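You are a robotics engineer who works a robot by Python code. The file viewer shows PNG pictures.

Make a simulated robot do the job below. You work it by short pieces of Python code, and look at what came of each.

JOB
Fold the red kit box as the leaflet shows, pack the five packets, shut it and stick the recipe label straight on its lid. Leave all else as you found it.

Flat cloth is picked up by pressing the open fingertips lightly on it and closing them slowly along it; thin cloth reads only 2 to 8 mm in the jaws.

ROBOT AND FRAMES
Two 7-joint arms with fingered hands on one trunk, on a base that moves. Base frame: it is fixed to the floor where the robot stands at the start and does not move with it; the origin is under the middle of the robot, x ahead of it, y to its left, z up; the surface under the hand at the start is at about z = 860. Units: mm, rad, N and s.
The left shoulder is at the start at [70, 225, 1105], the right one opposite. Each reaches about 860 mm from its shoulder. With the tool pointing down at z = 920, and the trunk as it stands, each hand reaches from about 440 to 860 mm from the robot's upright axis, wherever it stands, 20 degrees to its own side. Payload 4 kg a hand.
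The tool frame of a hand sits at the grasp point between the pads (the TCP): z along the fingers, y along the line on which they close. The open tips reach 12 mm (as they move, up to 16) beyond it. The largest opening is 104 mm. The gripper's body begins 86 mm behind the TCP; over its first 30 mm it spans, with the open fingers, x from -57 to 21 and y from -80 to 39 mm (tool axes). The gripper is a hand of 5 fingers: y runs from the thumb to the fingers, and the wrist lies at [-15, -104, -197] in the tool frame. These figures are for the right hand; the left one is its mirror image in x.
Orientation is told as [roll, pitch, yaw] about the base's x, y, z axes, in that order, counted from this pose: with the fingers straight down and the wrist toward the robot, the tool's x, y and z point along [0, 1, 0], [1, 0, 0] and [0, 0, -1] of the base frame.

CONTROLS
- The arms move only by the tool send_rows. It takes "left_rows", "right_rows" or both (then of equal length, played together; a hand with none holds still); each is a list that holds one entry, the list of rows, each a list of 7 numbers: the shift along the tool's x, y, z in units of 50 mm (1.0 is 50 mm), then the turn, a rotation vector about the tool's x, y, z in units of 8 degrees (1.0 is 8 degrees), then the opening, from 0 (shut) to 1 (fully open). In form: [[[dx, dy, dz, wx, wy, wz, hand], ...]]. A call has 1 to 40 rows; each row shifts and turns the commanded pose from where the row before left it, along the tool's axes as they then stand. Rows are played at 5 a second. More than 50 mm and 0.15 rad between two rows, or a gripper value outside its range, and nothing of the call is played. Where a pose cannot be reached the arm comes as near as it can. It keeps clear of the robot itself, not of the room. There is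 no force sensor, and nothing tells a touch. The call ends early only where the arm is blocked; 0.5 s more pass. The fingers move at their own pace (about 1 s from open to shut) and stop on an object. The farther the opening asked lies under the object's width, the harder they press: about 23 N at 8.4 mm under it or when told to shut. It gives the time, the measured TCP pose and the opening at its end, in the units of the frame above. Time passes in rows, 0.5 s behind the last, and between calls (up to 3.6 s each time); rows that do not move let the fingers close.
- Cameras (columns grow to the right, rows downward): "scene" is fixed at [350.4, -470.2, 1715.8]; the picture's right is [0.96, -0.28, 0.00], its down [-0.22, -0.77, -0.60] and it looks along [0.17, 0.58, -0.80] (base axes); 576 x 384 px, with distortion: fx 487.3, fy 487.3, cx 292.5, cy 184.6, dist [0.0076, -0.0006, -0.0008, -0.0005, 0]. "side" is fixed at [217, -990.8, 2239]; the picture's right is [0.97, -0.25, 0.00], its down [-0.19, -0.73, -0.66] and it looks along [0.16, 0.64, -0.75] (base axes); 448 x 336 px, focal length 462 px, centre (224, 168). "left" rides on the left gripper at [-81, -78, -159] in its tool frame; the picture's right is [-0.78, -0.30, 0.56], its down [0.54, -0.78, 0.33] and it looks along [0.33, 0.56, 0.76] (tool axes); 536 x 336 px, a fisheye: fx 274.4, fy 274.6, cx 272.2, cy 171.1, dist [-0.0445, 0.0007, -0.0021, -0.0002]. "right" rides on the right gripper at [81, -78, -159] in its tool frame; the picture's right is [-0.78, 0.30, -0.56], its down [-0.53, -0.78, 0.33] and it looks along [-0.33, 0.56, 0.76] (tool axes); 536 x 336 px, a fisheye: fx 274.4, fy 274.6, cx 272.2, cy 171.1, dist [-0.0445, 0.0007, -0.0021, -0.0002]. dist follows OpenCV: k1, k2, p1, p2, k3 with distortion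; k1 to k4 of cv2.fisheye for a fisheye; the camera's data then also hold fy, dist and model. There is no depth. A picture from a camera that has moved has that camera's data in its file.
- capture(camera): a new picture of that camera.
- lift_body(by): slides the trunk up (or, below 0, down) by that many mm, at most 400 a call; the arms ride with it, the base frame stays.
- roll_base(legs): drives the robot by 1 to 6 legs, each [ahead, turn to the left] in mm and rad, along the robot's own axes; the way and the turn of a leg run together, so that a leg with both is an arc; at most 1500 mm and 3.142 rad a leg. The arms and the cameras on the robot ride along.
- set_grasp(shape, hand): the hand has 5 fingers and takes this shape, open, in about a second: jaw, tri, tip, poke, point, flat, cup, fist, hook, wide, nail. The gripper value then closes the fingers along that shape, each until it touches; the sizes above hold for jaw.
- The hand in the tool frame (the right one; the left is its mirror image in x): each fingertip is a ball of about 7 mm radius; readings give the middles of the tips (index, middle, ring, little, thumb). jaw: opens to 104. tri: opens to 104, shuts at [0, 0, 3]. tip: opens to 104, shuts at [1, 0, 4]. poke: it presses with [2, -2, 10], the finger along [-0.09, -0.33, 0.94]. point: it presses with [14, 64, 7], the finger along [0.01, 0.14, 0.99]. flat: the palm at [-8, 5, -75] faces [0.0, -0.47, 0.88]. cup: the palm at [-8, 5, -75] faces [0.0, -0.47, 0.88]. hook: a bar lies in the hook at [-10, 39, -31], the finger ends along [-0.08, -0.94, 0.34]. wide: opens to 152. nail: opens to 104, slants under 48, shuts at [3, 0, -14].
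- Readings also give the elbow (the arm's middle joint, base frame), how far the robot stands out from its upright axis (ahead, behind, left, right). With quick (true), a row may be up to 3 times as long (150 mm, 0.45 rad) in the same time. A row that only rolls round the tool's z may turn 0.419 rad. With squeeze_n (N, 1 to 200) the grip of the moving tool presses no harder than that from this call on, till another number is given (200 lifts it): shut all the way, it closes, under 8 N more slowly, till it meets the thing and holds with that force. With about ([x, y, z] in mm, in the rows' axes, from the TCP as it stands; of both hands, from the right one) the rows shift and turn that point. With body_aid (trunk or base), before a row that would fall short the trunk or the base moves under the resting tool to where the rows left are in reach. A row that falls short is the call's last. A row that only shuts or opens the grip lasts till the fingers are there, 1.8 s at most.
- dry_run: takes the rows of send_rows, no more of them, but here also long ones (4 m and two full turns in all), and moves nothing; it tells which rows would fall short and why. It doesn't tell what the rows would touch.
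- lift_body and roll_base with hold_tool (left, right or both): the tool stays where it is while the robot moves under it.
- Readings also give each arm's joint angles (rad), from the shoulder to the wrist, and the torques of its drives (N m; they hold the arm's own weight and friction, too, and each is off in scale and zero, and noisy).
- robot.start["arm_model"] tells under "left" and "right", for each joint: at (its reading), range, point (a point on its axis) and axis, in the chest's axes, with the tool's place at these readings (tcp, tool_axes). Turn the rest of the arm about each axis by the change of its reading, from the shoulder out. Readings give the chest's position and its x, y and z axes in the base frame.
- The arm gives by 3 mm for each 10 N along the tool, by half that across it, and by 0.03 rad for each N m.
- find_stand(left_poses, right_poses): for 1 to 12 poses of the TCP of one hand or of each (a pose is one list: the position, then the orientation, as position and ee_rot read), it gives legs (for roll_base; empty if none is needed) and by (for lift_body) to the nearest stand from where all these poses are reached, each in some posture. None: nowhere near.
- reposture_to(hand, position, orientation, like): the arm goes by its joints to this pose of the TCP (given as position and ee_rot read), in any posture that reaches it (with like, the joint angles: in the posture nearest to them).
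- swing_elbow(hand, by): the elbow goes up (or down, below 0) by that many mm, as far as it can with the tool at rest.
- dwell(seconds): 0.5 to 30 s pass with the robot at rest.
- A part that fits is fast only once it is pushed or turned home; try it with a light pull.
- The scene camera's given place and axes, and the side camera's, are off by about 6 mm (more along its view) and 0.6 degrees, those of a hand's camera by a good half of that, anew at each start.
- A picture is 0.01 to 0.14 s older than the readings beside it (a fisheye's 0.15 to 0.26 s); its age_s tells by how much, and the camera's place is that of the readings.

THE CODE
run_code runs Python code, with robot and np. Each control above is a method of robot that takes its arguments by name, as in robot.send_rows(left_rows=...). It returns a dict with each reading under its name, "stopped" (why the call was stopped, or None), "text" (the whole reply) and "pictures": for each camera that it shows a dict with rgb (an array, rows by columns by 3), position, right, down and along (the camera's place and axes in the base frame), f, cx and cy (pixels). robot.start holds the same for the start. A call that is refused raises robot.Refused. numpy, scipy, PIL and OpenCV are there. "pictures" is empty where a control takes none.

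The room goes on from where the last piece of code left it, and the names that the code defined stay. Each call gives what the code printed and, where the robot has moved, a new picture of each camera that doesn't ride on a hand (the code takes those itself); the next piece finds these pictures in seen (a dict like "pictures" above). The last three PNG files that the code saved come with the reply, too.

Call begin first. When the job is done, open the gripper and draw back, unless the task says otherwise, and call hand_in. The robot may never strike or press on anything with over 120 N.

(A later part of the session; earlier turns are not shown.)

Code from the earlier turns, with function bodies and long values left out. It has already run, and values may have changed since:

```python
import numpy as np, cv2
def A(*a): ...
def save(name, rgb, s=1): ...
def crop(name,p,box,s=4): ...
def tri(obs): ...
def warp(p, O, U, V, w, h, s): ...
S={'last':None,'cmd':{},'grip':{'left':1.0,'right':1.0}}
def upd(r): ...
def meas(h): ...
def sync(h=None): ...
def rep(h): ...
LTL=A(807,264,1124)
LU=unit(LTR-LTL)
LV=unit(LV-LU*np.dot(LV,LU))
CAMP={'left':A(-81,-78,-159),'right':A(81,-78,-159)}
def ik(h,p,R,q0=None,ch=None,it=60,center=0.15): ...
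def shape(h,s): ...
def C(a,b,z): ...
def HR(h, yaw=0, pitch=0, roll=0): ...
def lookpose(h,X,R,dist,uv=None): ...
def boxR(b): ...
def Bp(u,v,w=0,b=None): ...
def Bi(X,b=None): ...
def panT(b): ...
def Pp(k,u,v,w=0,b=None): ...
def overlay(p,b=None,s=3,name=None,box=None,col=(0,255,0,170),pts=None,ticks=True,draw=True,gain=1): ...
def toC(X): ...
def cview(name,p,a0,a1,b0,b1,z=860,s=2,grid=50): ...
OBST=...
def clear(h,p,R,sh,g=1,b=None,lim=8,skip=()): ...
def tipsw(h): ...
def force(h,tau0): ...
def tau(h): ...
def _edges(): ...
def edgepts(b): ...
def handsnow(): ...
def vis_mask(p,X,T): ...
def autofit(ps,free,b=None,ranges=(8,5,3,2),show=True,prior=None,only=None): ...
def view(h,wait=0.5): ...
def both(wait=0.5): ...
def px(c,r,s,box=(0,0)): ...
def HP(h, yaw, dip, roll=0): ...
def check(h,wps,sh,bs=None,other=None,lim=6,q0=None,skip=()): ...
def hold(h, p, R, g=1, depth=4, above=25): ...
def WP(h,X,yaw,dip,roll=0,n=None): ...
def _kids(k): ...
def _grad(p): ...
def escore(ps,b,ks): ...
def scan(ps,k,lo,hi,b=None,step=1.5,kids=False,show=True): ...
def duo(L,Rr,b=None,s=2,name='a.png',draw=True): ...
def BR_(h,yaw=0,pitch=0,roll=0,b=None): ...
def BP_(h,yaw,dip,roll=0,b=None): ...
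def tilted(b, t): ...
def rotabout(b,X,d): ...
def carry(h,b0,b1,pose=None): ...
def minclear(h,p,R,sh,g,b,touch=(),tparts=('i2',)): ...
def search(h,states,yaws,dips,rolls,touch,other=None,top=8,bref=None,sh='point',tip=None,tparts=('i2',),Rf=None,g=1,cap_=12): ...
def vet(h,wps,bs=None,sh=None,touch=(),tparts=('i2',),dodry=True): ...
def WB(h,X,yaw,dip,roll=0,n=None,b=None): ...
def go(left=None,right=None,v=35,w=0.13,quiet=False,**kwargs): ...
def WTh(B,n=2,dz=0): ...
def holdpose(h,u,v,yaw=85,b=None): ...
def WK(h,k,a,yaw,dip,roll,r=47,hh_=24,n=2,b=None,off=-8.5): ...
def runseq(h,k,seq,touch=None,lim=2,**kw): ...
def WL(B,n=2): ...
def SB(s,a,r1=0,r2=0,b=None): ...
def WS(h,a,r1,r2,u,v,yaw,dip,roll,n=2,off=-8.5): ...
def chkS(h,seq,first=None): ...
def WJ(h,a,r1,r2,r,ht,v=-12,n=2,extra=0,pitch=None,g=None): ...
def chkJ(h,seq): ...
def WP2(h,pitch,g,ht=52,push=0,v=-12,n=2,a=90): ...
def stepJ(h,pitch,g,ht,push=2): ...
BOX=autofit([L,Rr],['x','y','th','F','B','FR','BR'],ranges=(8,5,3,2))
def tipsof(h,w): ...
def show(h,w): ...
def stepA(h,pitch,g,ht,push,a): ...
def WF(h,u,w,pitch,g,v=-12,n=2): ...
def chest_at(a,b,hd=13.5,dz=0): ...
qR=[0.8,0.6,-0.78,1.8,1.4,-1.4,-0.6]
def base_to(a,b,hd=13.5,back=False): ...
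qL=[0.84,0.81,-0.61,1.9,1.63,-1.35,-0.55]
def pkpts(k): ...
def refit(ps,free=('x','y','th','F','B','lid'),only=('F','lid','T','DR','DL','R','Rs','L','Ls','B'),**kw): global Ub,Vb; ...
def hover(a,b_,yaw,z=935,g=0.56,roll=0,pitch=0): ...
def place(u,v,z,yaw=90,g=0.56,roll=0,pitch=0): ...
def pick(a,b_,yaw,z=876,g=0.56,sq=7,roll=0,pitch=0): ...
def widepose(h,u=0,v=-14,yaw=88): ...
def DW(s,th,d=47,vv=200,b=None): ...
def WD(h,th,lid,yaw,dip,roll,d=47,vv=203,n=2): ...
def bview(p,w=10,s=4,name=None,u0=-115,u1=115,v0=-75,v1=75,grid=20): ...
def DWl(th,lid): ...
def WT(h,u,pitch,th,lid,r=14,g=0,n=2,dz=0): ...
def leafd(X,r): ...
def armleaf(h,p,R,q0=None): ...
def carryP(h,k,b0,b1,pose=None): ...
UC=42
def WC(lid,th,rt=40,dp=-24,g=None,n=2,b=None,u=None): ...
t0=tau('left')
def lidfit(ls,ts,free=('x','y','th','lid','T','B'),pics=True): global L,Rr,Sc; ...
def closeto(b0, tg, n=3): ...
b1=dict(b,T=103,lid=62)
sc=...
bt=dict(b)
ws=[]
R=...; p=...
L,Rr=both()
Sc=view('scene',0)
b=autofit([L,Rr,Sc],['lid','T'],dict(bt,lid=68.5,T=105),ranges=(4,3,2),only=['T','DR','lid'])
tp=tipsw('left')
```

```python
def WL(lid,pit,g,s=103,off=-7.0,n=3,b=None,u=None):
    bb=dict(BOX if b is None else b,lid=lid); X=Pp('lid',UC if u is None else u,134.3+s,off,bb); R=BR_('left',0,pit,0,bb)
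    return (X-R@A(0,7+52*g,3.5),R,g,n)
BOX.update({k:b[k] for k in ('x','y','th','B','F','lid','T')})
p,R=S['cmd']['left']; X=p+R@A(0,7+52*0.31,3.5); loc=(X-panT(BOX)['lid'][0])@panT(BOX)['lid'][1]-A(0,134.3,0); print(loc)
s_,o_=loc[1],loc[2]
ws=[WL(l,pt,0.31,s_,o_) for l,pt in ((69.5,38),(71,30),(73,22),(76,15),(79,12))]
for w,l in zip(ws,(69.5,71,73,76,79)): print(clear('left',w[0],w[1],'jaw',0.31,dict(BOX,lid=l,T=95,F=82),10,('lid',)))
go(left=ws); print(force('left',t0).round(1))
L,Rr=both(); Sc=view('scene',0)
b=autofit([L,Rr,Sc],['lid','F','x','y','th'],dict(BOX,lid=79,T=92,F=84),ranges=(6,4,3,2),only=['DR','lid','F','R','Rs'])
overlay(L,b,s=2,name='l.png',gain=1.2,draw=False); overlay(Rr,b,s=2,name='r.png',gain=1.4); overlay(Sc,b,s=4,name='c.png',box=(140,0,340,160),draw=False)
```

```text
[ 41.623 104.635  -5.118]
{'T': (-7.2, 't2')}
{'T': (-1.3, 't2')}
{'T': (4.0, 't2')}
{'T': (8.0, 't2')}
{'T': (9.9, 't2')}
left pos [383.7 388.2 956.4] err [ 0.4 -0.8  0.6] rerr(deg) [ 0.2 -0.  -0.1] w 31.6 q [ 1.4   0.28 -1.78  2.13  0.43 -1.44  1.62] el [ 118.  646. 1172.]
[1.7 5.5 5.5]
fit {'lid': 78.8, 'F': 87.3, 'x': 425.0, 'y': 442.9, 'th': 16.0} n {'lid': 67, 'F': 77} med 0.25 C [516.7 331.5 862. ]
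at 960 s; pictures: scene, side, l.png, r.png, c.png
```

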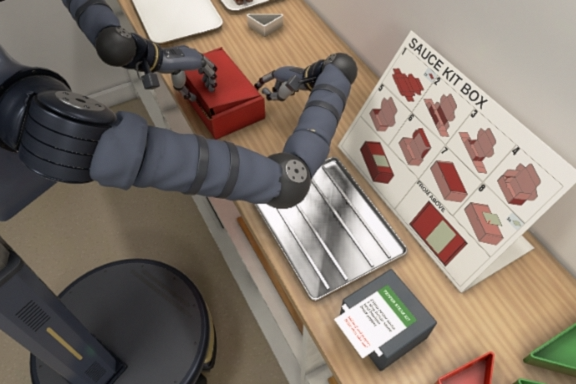

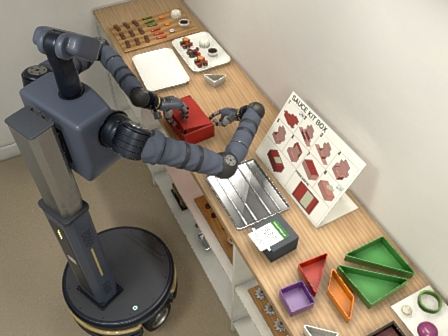

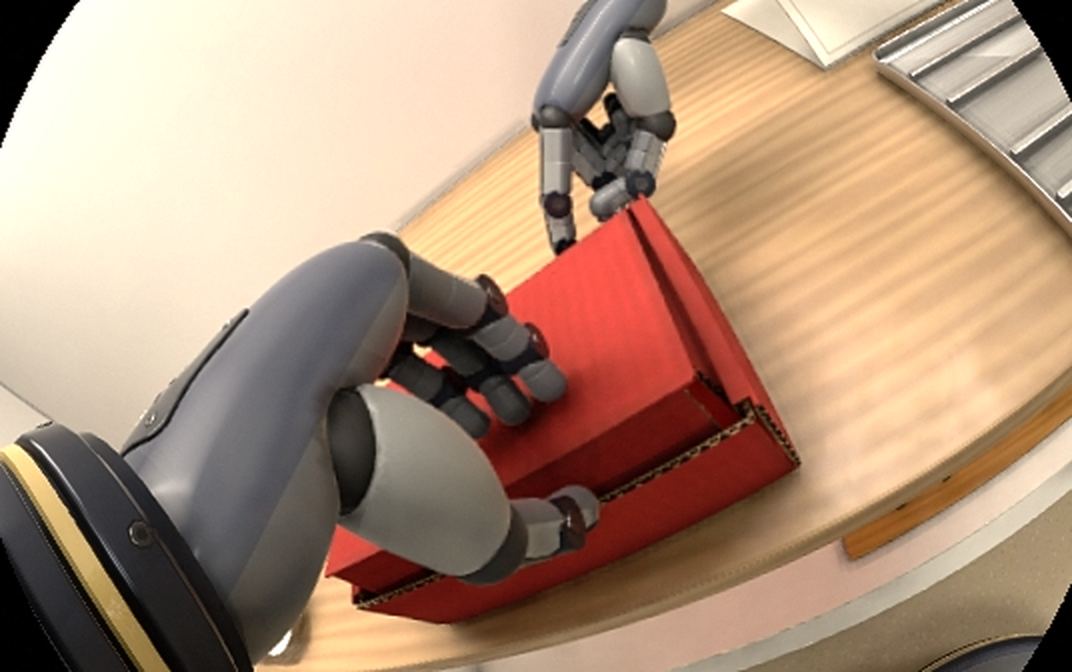

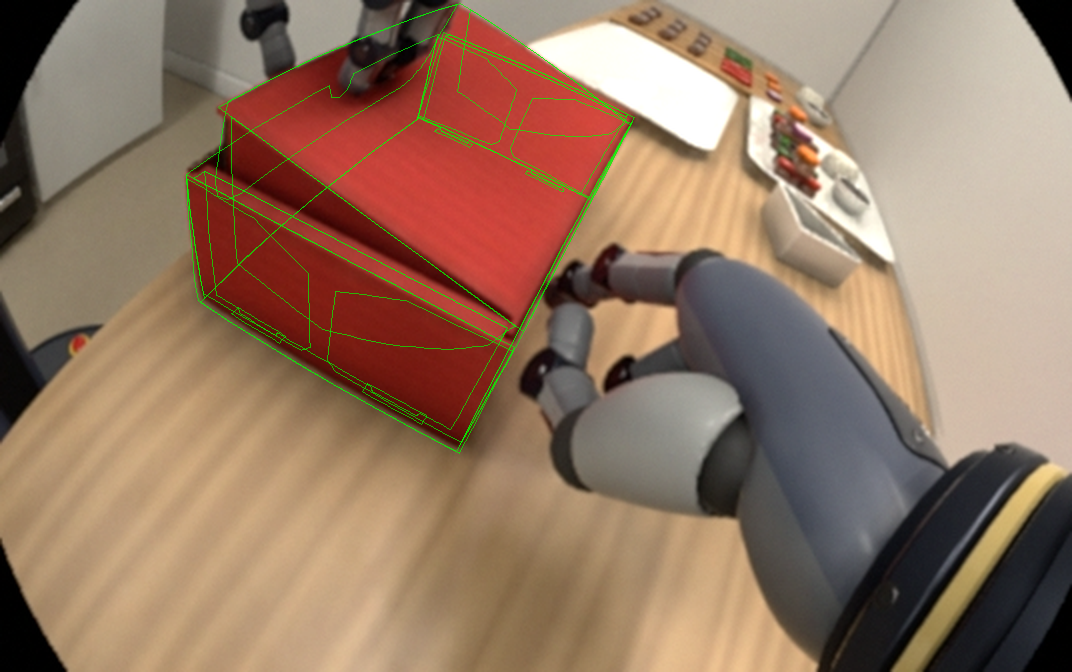

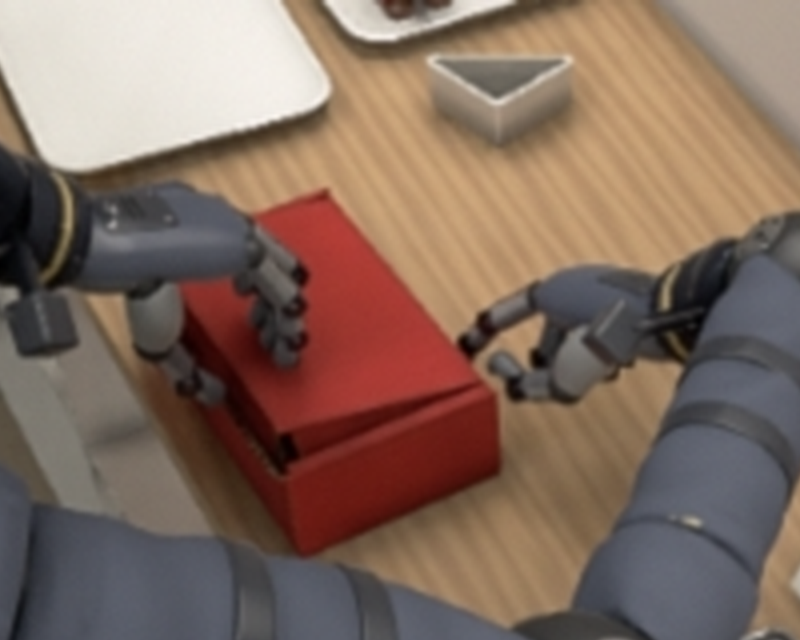

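```python
go(left=WL(79,9,0.46,s_,o_,n=4),quiet=True); upd(robot.dwell(seconds=0.5))
go(left=[WL(l,pt,0.46,s_,o_) for l,pt in ((83,9),(87,10),(90.5,10))]); print(force('left',t0).round(1),Bi(tipsw('left')).round(1).tolist())
L,Rr=both(); Sc=view('scene',0)
b=autofit([L,Rr,Sc],['lid','F','x','y','th'],dict(BOX,lid=90,T=90),ranges=(5,4,3,2),only=['lid','F','R','Rs'])
overlay(L,b,s=2,name='l.png',gain=1.1,draw=False); overlay(Rr,b,s=3,name='r.png',gain=1.4,draw=False,box=(70,0,350,250)); overlay(Sc,b,s=4,name='c.png',box=(140,0,340,160),draw=False)
```

```text
left pos [371.4 385.8 933.4] err [-1.1 -0.1 -1.1] rerr(deg) [ 0.1 -0.3 -0.1] w 46.6 q [ 1.36  0.28 -1.82  2.13  0.4  -1.43  1.64] el [ 116.  646. 1159.]
[1.  5.8 5.7] [[48.2, -36.5, 73.0], [30.1, -36.7, 72.5], [14.0, -37.5, 77.0], [-1.2, -38.0, 88.6], [41.5, -96.9, 63.5]]
fit {'lid': 90.0, 'F': 87.2, 'x': 424.9, 'y': 443.5, 'th': 16.0} n {'lid': 68, 'F': 76} med 0.47 C [516.7 332.  862. ]
at 964 s; pictures: scene, side, l.png, r.png, c.png
```

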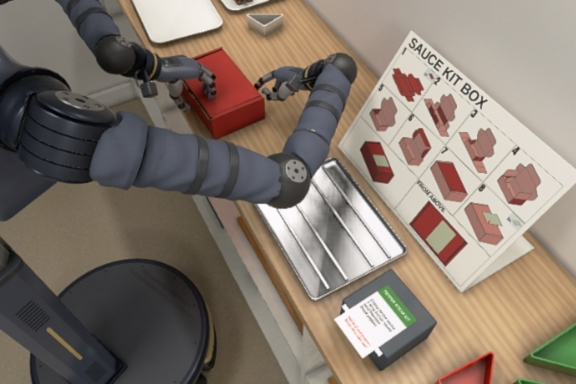

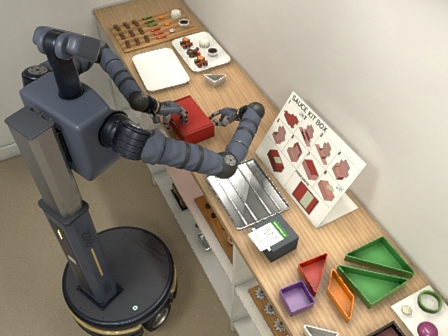

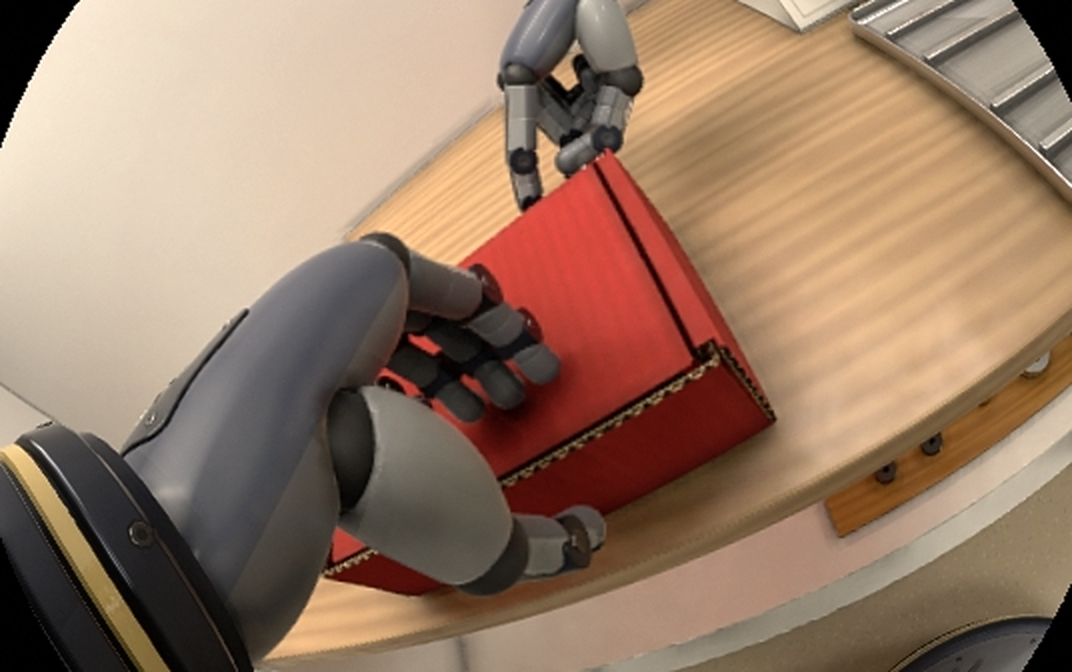

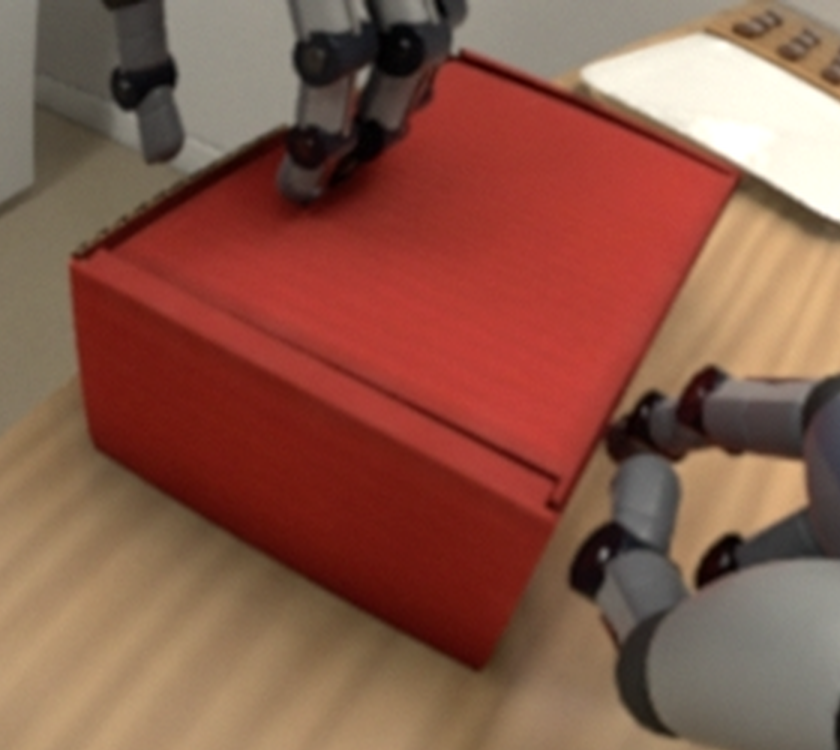

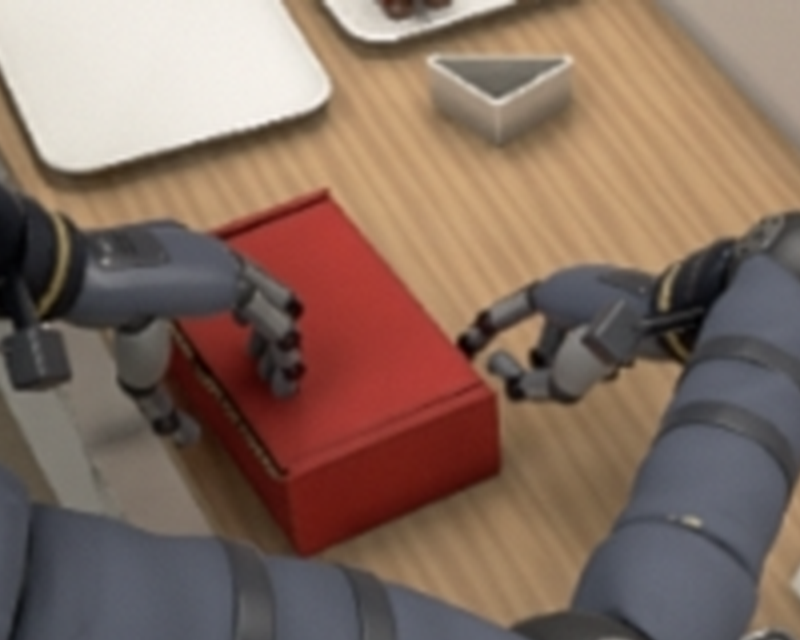

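```python
p,R=S['cmd']['left']; go(left=[(p+A(0,0,12),R,None,4),(p+A(0,0,70),R,None)])
L1,R1_=both(); upd(robot.dwell(seconds=6)); L,Rr=both(); Sc=view('scene',0)
for ps in ([L1,R1_],[L,Rr,Sc]):
    b=autofit(ps,['lid','F','x','y','th'],dict(BOX,lid=89,T=90),ranges=(5,4,3,2),only=['lid','F','R','Rs'])
overlay(L,b,s=2,name='l.png',gain=1.1,draw=False); save('r.png',np.hstack([overlay(q,b,s=3,gain=1.4,draw=False,box=(70,0,350,250)) for q in (R1_,Rr)])); overlay(Sc,b,s=4,name='c.png',box=(140,0,340,160),draw=False)
```

```text
left pos [ 371.   386.3 1007.2] err [-1.5  0.4  2.7] rerr(deg) [ 0.1 -0.2 -0.1] w 46.7 q [ 1.49  0.29 -1.67  2.2   0.61 -1.51  1.58] el [ 121.  649. 1201.]
fit {'lid': 89.0, 'F': 89.3, 'x': 424.7, 'y': 443.2, 'th': 16.0} n {'lid': 40, 'F': 45} med 0.48 C [516.4 331.8 862. ]
fit {'lid': 89.0, 'F': 89.6, 'x': 424.8, 'y': 443.0, 'th': 16.1} n {'lid': 68, 'F': 93} med 0.26 C [516.5 331.6 862. ]
at 973 s; pictures: scene, side, l.png, r.png, c.png
```

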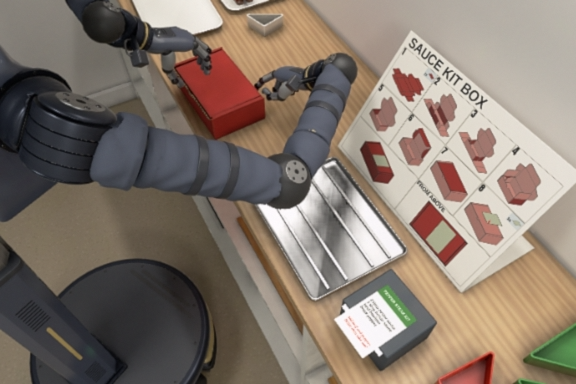

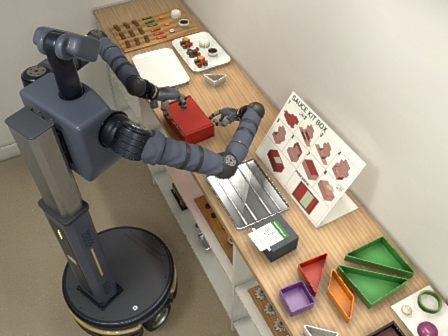

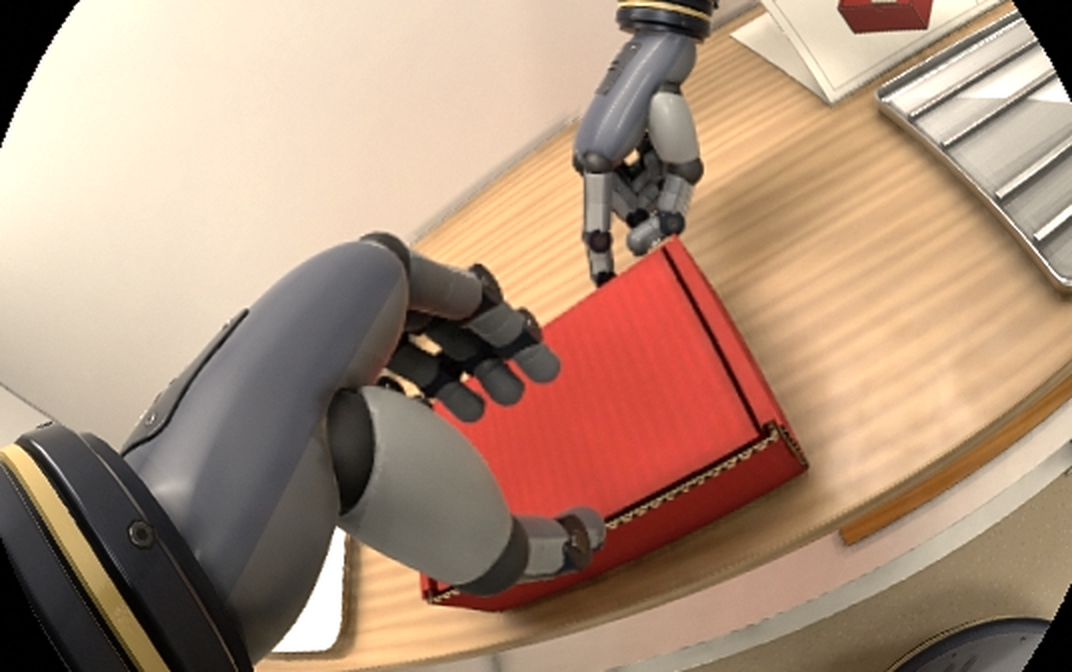

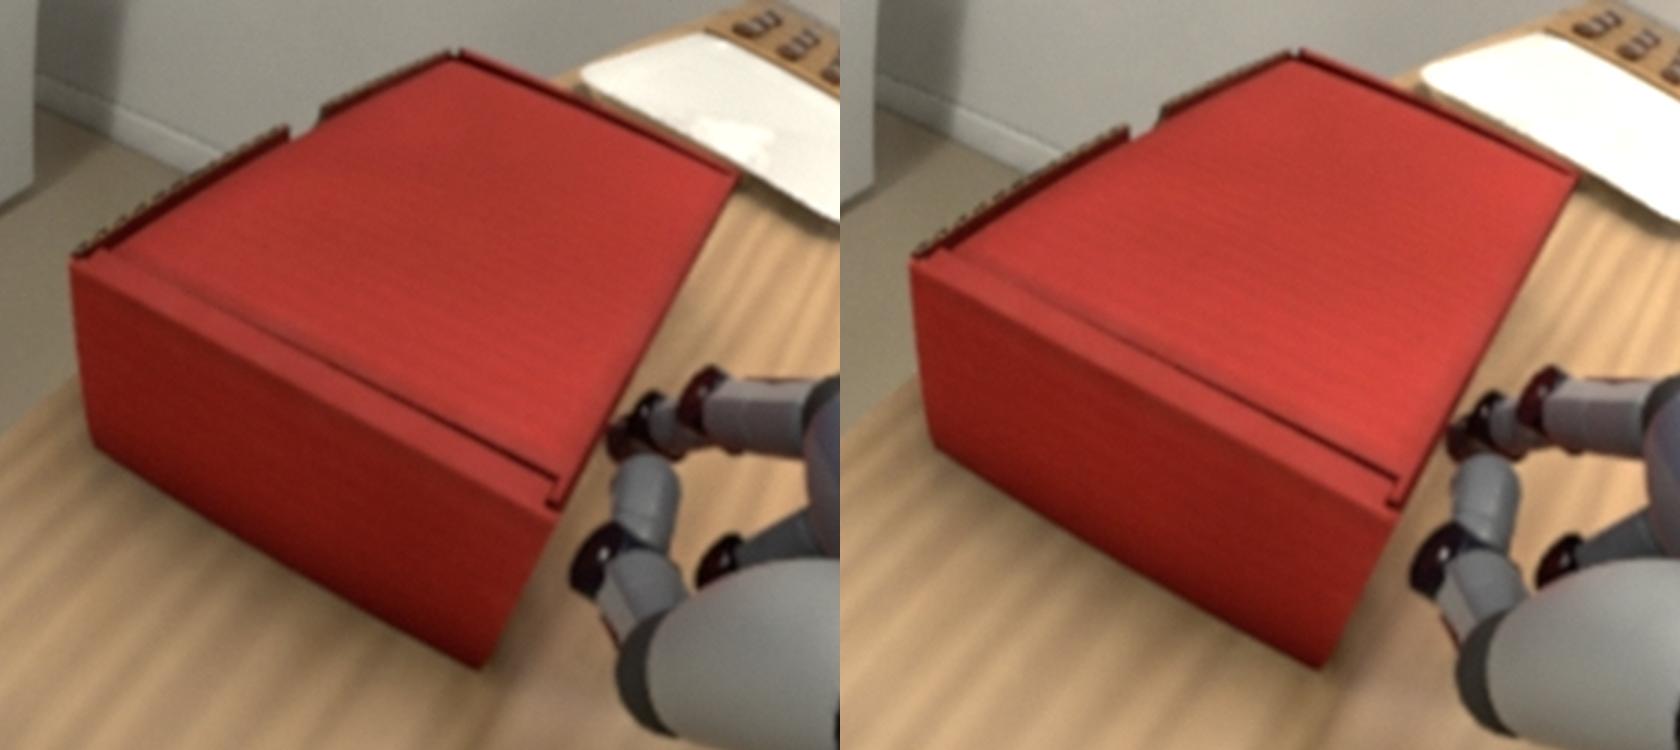

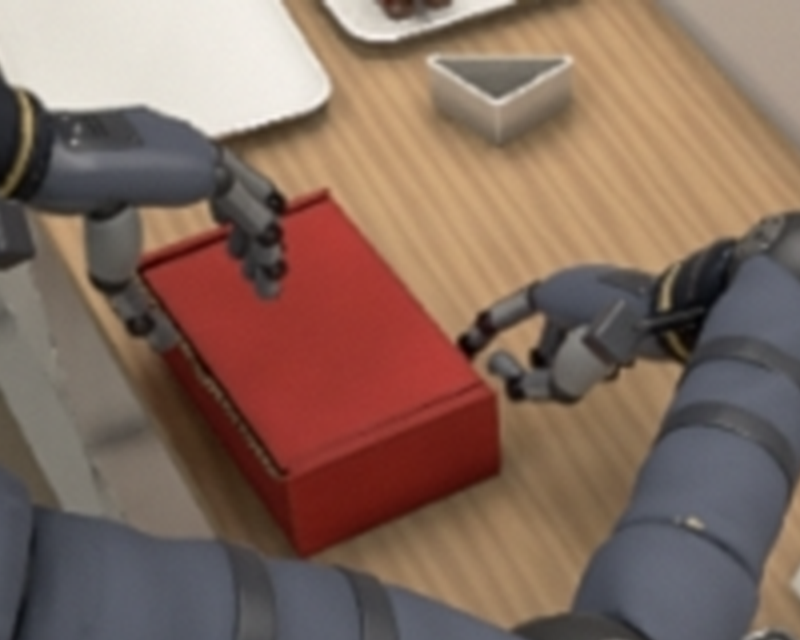

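```python
BOX.update({k:b[k] for k in ('x','y','th')}); BOX.update(lid=90,T=90,F=88,B=89,DR=87,DL=87); Ub=boxR(BOX)[:,0]; Vb=boxR(BOX)[:,1]
OBST.pop('packs',None); OBST.pop('pack3',None)
p,R=S['cmd']['right']
wr=[(p+Vb*12+A(0,0,15),R,1),WB('right',Bp(110,95,130),112,55,25),WB('right',Bp(230,20,190),80,55,10)]
print(vet('right',wr),[round(armleaf('right',w[0],w[1])[0]) for w in wr])
wl=[(C(430,560,1060),HR('left',30,5),0.5)]; print(vet('left',wl))
go(right=wr,left=wl); shape('right','jaw')
Sc=view('scene',0); cview('c.png',Sc,400,660,-440,-240,z=940,s=4,grid=25)
print(toC(S['cmd']['right'][0]),toC(S['cmd']['left'][0]))
```

```text
vet right min (6.8, 'B:i2', 0) of 20 hands 125.4
6.8 [44, 96, 267]
vet left min (68.0, 'F:t2', 0) of 19 hands 131.2
68.0
left pos [ 283.7  643.9 1061.8] err [-3.7 -1.   1.8] rerr(deg) [-0.   0.1  0.1] w 51.1 q [ 1.75  1.12 -1.72  1.94  1.77 -0.83 -0.18] el [-139.  723. 1251.]
right pos [ 519.6  160.7 1038.6] err [ 1.3 -2.9 -1.3] rerr(deg) [ 0.2 -0.2  0. ] w 0.0 q [ 0.46  1.79 -0.64  2.09  2.3  -0.73 -0.8 ] el [ 378. -224. 1288.]
[ 542.145   38.136 1039.948] [ 430.  560. 1060.]
at 977 s; pictures: scene, side, c.png
```

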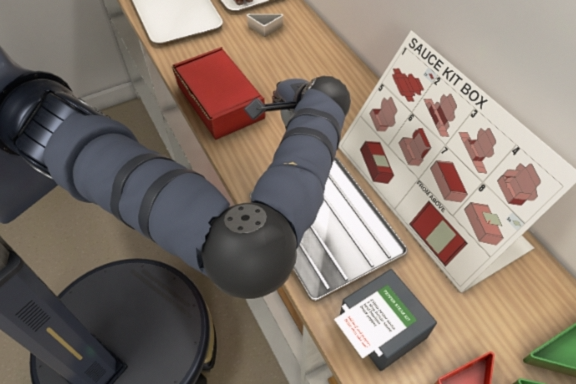

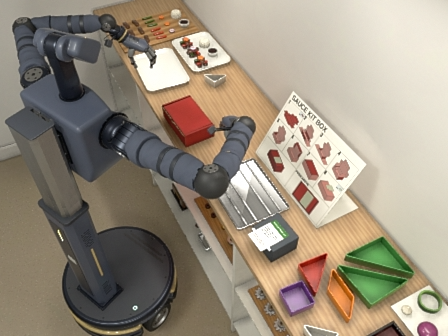

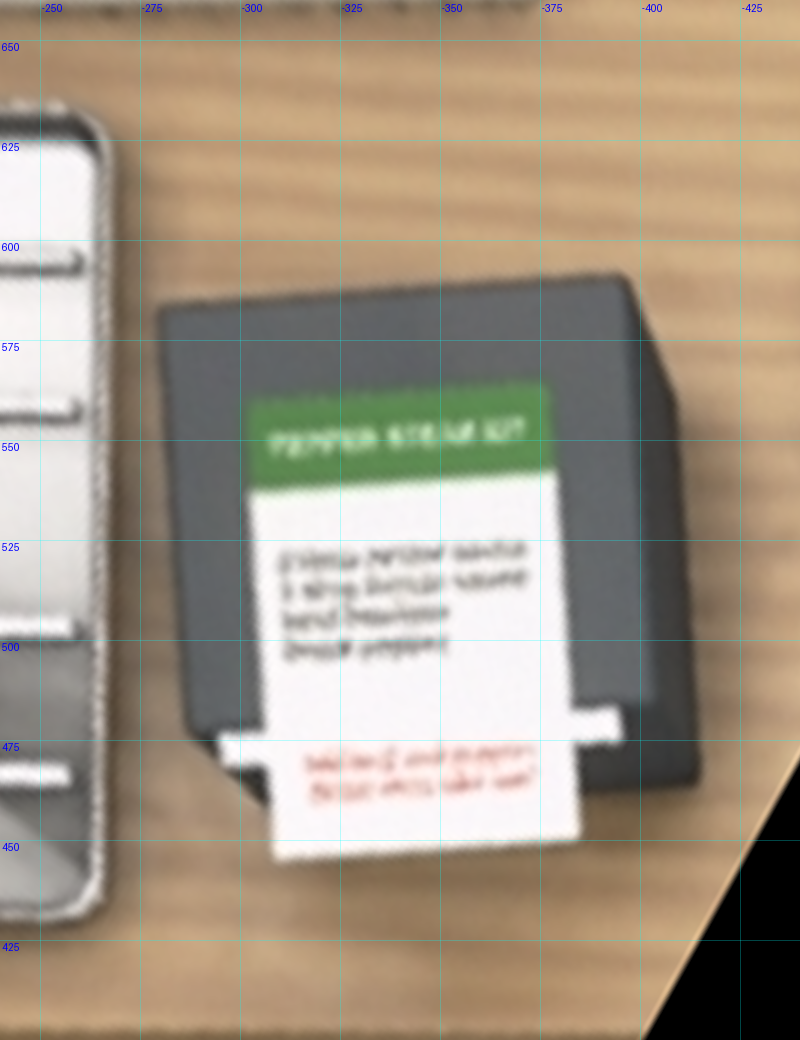

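```python
OBST['disp']=((470,-405,860),(600,-278,943))
r=upd(robot.roll_base(legs=[[0,float(np.radians(-12)-S['last']['robot x, y, heading'][2])]])); sync(); print(r['stopped'],r['robot x, y, heading'])
upd(robot.lift_body(by=-40)); sync(); rep('left'); rep('right'); print(toC(S['cmd']['left'][0]),toC(S['cmd']['right'][0]))
Rp=HR('right',3.5,90); 
for q0 in (qR,[0,0.6,0,1.8,2.0,-0.9,-0.8],[0.5,0.6,-1.2,1.9,-1.7,-1.2,1.9],[-0.5,0.4,0.2,1.6,2.2,-0.9,-0.8]):
    q,ep,er,mg,pts=ik('right',C(455,-346,940),Rp,q0); print(q.round(2),round(ep),round(mg,2),toC(pts[3]).round())
XL=C(500,-342,940)
for yaw,pit,d in [(60,10,260),(70,30,260),(80,45,250),(45,20,260)]:
    R=HR('left',yaw,pit); p=lookpose('left',XL,R,d); print('L',yaw,pit,toC(p).round(),toC(p+R@CAMP['left']).round(),clear('left',p,R,'jaw',0.5,BOX,30),np.round(ik('left',p,R,qL)[1:4],2))
for yaw,pit,d in [(30,0,220),(20,30,220),(10,55,220),(3.5,90,230)]:
    R=HR('right',yaw,pit); p=lookpose('right',XL,R,d); print('R',yaw,pit,toC(p).round(),toC(p+R@CAMP['right']).round(),clear('right',p,R,'jaw',0.5,BOX,30),np.round(ik('right',p,R,qR)[1:4],2))
```

```text
None [-7.1, 172.5, -0.237]
left pos [ 542.   245.7 1022. ] err [0. 0. 0.] rerr(deg) [0. 0. 0.] w 51.1 q [ 1.74  1.11 -1.7   1.94  1.77 -0.84 -0.18] el [ 337.  620. 1212.]
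right pos [ 314.8 -241.3  998.9] err [0. 0. 0.] rerr(deg) [0. 0. 0.] w 98.7 q [ 0.47  1.79 -0.64  2.09  2.29 -0.73 -0.79] el [ -73. -373. 1248.]
[ 584.382  112.384 1022.   ] [ 249.772 -308.121  998.9  ]
[ 0.31 -0.06  0.64  1.28  2.06 -1.26 -1.91] 0 0.34 [ 104. -107.  877.]
[ 0.31 -0.06  0.65  1.28  2.05 -1.27 -1.91] 0 0.34 [ 106. -106.  877.]
[ 1.31  0.88 -2.36  1.38 -1.52 -1.63  2.98] 22 0.02 [  76. -376. 1117.]
[ 0.31 -0.07  0.66  1.28  2.05 -1.27 -1.91] 0 0.34 [ 106. -106.  878.]
L 60 10 [ 534. -245.  992.] [ 412. -195. 1135.] {} [0.   0.   0.42]
L 70 30 [ 546. -239.  966.] [ 419. -129. 1065.] {} [0.   0.   0.53]
L 80 45 [ 564. -254.  942.] [ 455. -103.  999.] {'tray': (27.0, 't2'), 'disp': (12.5, 'm2')} [0.   0.   0.53]
L 45 20 [ 502. -234.  980.] [ 354. -201. 1103.] {} [0.  0.  0.4]
R 30 0 [ 508. -428.  969.] [ 399. -397. 1128.] {'disp': (15.5, 'i2')} [0.   0.   0.61]
R 20 30 [ 484. -431.  947.] [ 318. -405. 1046.] {'disp': (13.0, 'i2')} [0.   0.   0.88]
R 10 55 [ 470. -426.  927.] [ 283. -377.  954.] {'disp': (7.8, 'i2')} [0.   0.   0.82]
R 3.5 90 [ 467. -422.  898.] [ 304. -351.  820.] {'counter': (-10.9, 't0'), 'disp': (3.7, 'i2'), 'front': (26.0, 't0')} [0.  0.  0.5]
at 981 s; pictures: scene, side
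```

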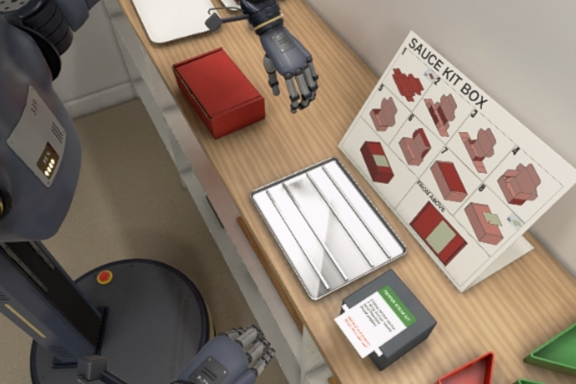

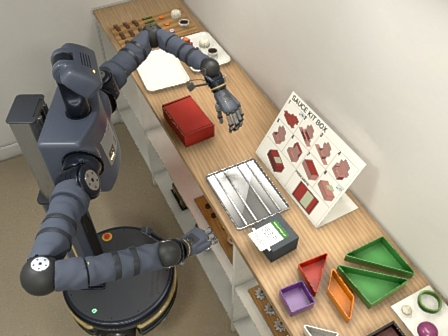

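```python
R=HR('left',50,10); p=lookpose('left',XL,R,255)
w=[(C(520,-60,1040),HR('left',55,10),0.5),(p,R,0.5)]
if vet('left',w)>15:
    go(left=w); V1=view('left'); overlay(V1,s=2,name='l.png',draw=False)
R=HR('left',78,38); p=lookpose('left',XL,R,265)
if vet('left',[(p,R,0.5)])>12:
    go(left=(p,R,0.5)); V2=view('left'); overlay(V2,s=2,name='r.png',draw=False)
```

```text
vet left min (41.2, 'disp:i2', 25) of 26 hands 119.4
left pos [ 562.5 -116.3  990.5] err [ 1.3 -1.2  1.9] rerr(deg) [-0.1  0.1 -0.3] w 51.1 q [ 1.66  0.   -1.74  1.33  0.94 -0.99  1.18] el [ 431.  281. 1208.]
vet left min (25.6, 'disp:i2', 6) of 7 hands 127.2
left pos [ 598.4 -103.8  956.8] err [ 0.1 -1.4  0.3] rerr(deg) [-0.3 -0.   0. ] w 51.1 q [ 1.32  0.29 -1.62  1.38  0.23 -0.23  1.17] el [ 433.  380. 1101.]
at 987 s; pictures: scene, side, l.png, r.png
```

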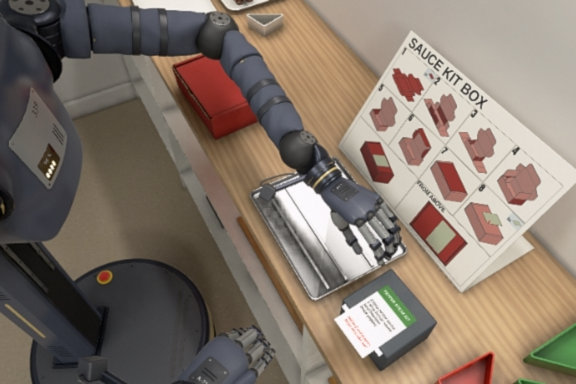

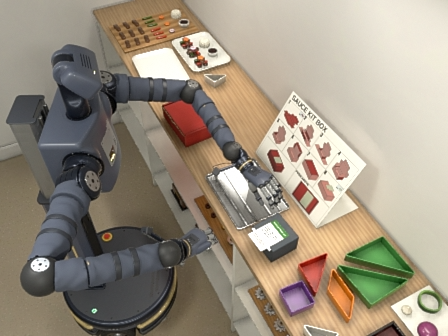

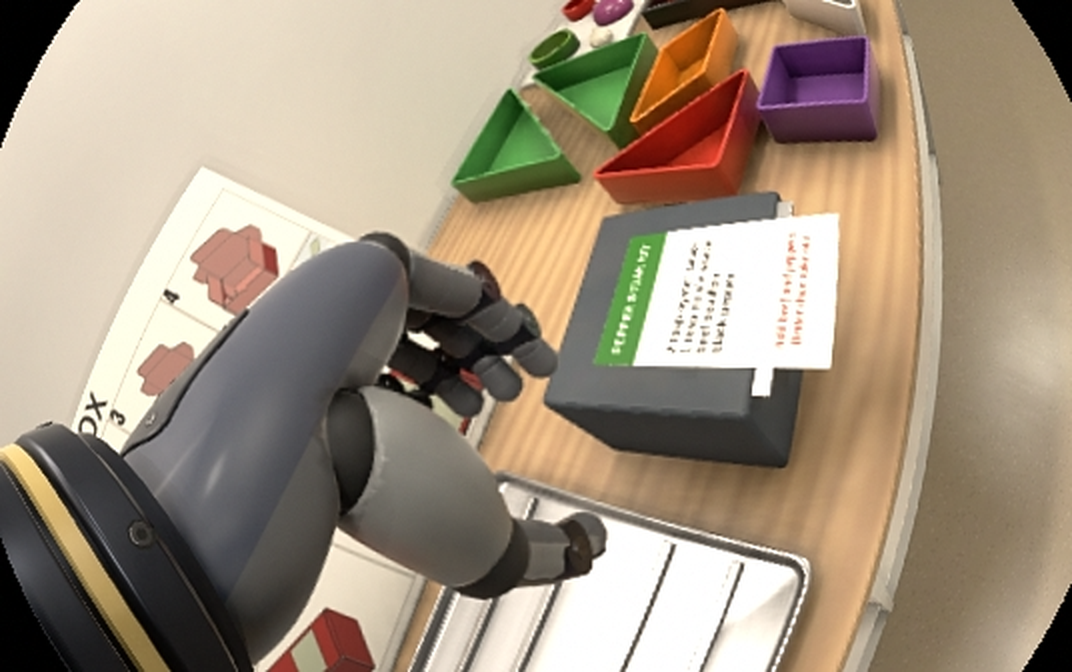

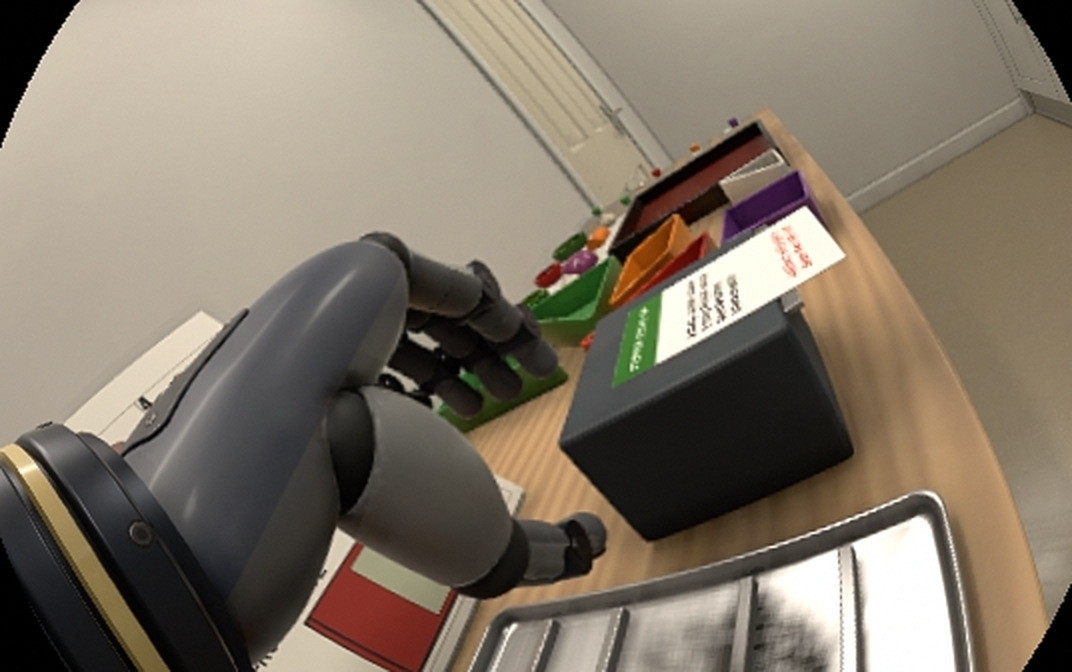

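```python
pts={'FL':((595,365),(613,386)),'FR':((630,235),(628,311)),'NR':((838,213),(806,207)),'NL':((831,368),(845,256)),'bar':((769,395),(801,302)),'topFL':((545,402),(560,443)),'botNL':((787,467),(853,453))}
LC={}
for k,(a1,a2) in pts.items():
    X,e=tri([(V1,*px(*a1,2)),(V2,*px(*a2,2))]); LC[k]=X; print(k,toC(X).round(1),e)
print([round(float(np.linalg.norm(LC[a]-LC[b_])),1) for a,b_ in (('FL','FR'),('NL','NR'),('FL','NL'),('FR','NR'))])
crop('c.png',V2,(340,90,440,200),8); cview('b.png',V1,430,610,-420,-260,z=float(np.mean([LC[k][2] for k in ('FL','FR','NL','NR')])),s=5,grid=25)
```

```text
FL [ 556.4 -295.9  938. ] [0.2, 0.2]
FR [ 563.3 -372.8  938.2] [0.5, 0.5]
NR [ 449.6 -379.9  937. ] [0.4, 0.4]
NL [ 444.1 -303.7  937.6] [0.1, 0.1]
bar [ 468.  -291.1  935.7] [0.2, 0.2]
topFL [ 582.  -274.7  934.6] [0.0, 0.0]
botNL [ 475.5 -281.2  864.4] [0.2, 0.2]
[77.2, 76.3, 112.5, 114.0]
at 987 s; pictures: c.png, b.png
```

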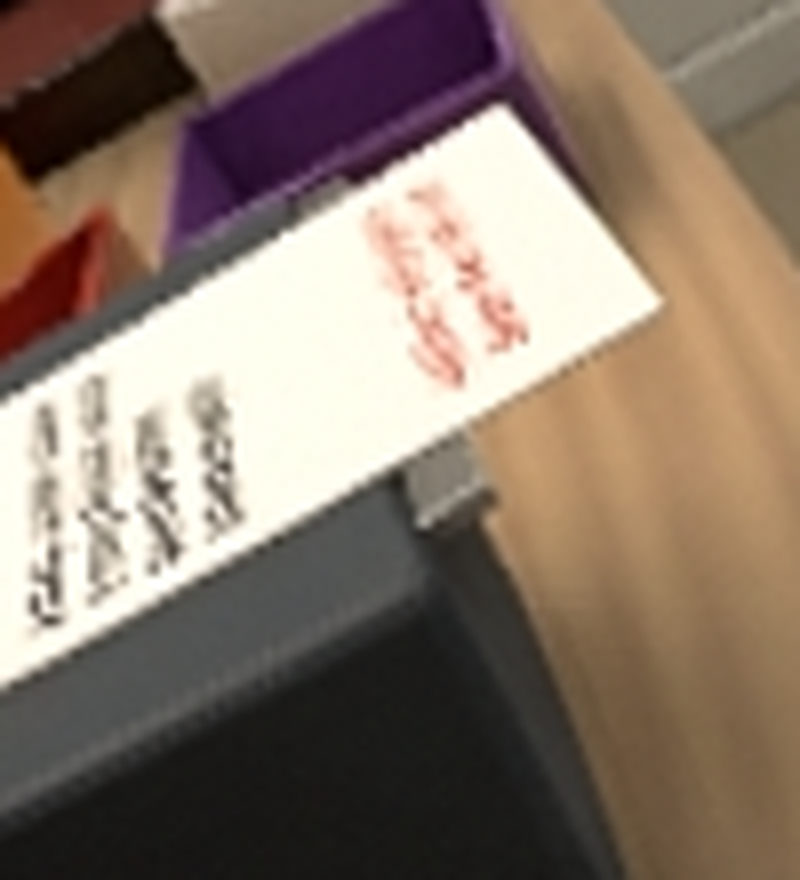

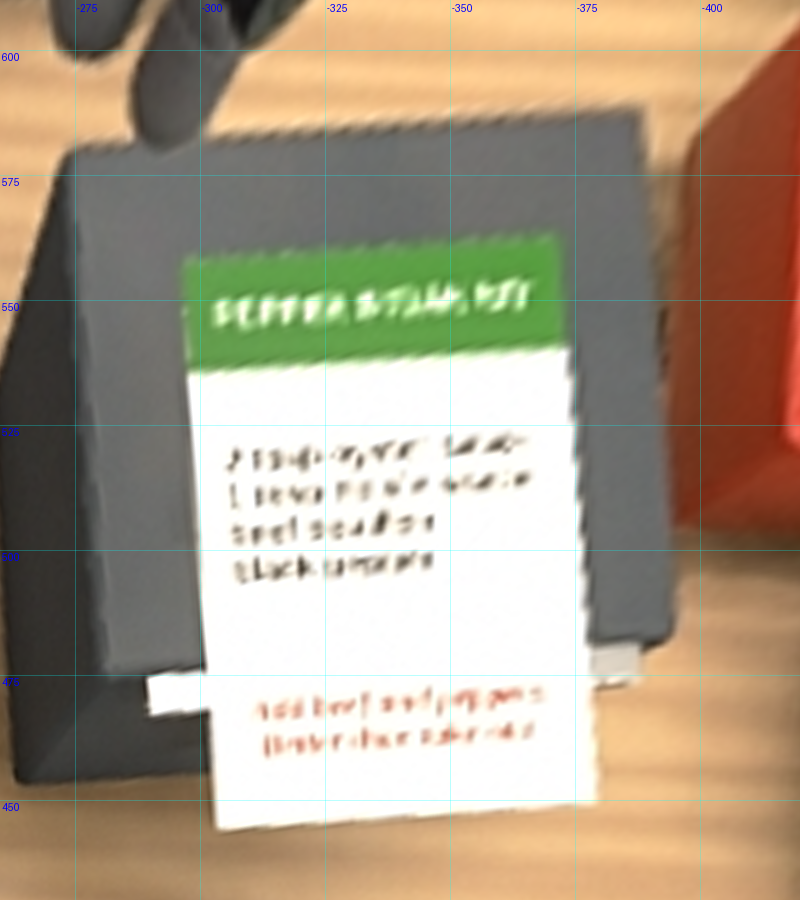

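```python
def leafview(p,u0,u1,v0,v1,s,name=None):
    im=warp(p,LTL+LU*u0+LV*v0,LU,LV,u1-u0,v1-v0,s)
    if name: save(name,im)
    return im
XP=LTL+LU*315+LV*240; print(toC(XP))
for yaw,pit,d in [(20,25,215),(30,25,215),(10,30,215),(25,35,215)]:
    R=HR('left',yaw,pit); p=lookpose('left',XP,R,d,uv=(0.4,-0.15)); print(yaw,pit,toC(p).round(),toC(p+R@CAMP['left']).round(),clear('left',p,R,'jaw',0.2,BOX,50),np.round(ik('left',p,R,qL)[1:4],2))
```

```text
[ 730.165 -247.669  915.471]
20 25 [ 725. -147.  926.] [ 568. -176. 1037.] {'counter': (48.1, 't2'), 'tray': (41.4, 't2'), 'leaflet': (-10.8, 'r1')} [0.   0.   0.46]
30 25 [ 742. -148.  926.] [ 583. -149. 1037.] {'counter': (48.1, 't2'), 'leaflet': (-11.8, 'r0')} [0.   0.   0.51]
10 30 [ 707. -150.  922.] [ 548. -204. 1021.] {'counter': (43.4, 't2'), 'tray': (26.3, 't2'), 'leaflet': (-0.4, 'm2')} [0.   0.   0.37]
25 35 [ 733. -147.  919.] [ 558. -155. 1004.] {'counter': (38.6, 't2'), 'tray': (38.3, 't1'), 'leaflet': (-11.5, 'r1')} [0.   0.   0.47]
at 987 s; pictures: none, as the robot has not moved
```

```python
R=HR('left',22,25); p=lookpose('left',XP,R,290,uv=(0.4,-0.15)); print(toC(p).round(),clear('left',p,R,'jaw',0.2,BOX,60))
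w=[(C(560,-170,1000),HR('left',50,25),0.3),(p,R,0.2)]
if vet('left',w)>15:
    go(left=w); V3=view('left'); overlay(V3,s=2,name='l.png',draw=False); leafview(V3,200,425,90,300,4.5,'c.png')
```

```text
[ 673. -120.  968.] {'leaflet': (47.0, 'r2')}
vet left min (35.8, 'disp:i2', 0) of 15 hands 192.9
left pos [683.9  39.4 968.1] err [ 1.7 -0.6  0.1] rerr(deg) [-0.2  0.2 -0.1] w 21.5 q [ 1.4   0.3  -1.58  1.47  0.34 -1.26  1.49] el [ 443.  382. 1130.]
at 990 s; pictures: scene, side, l.png, c.png
```

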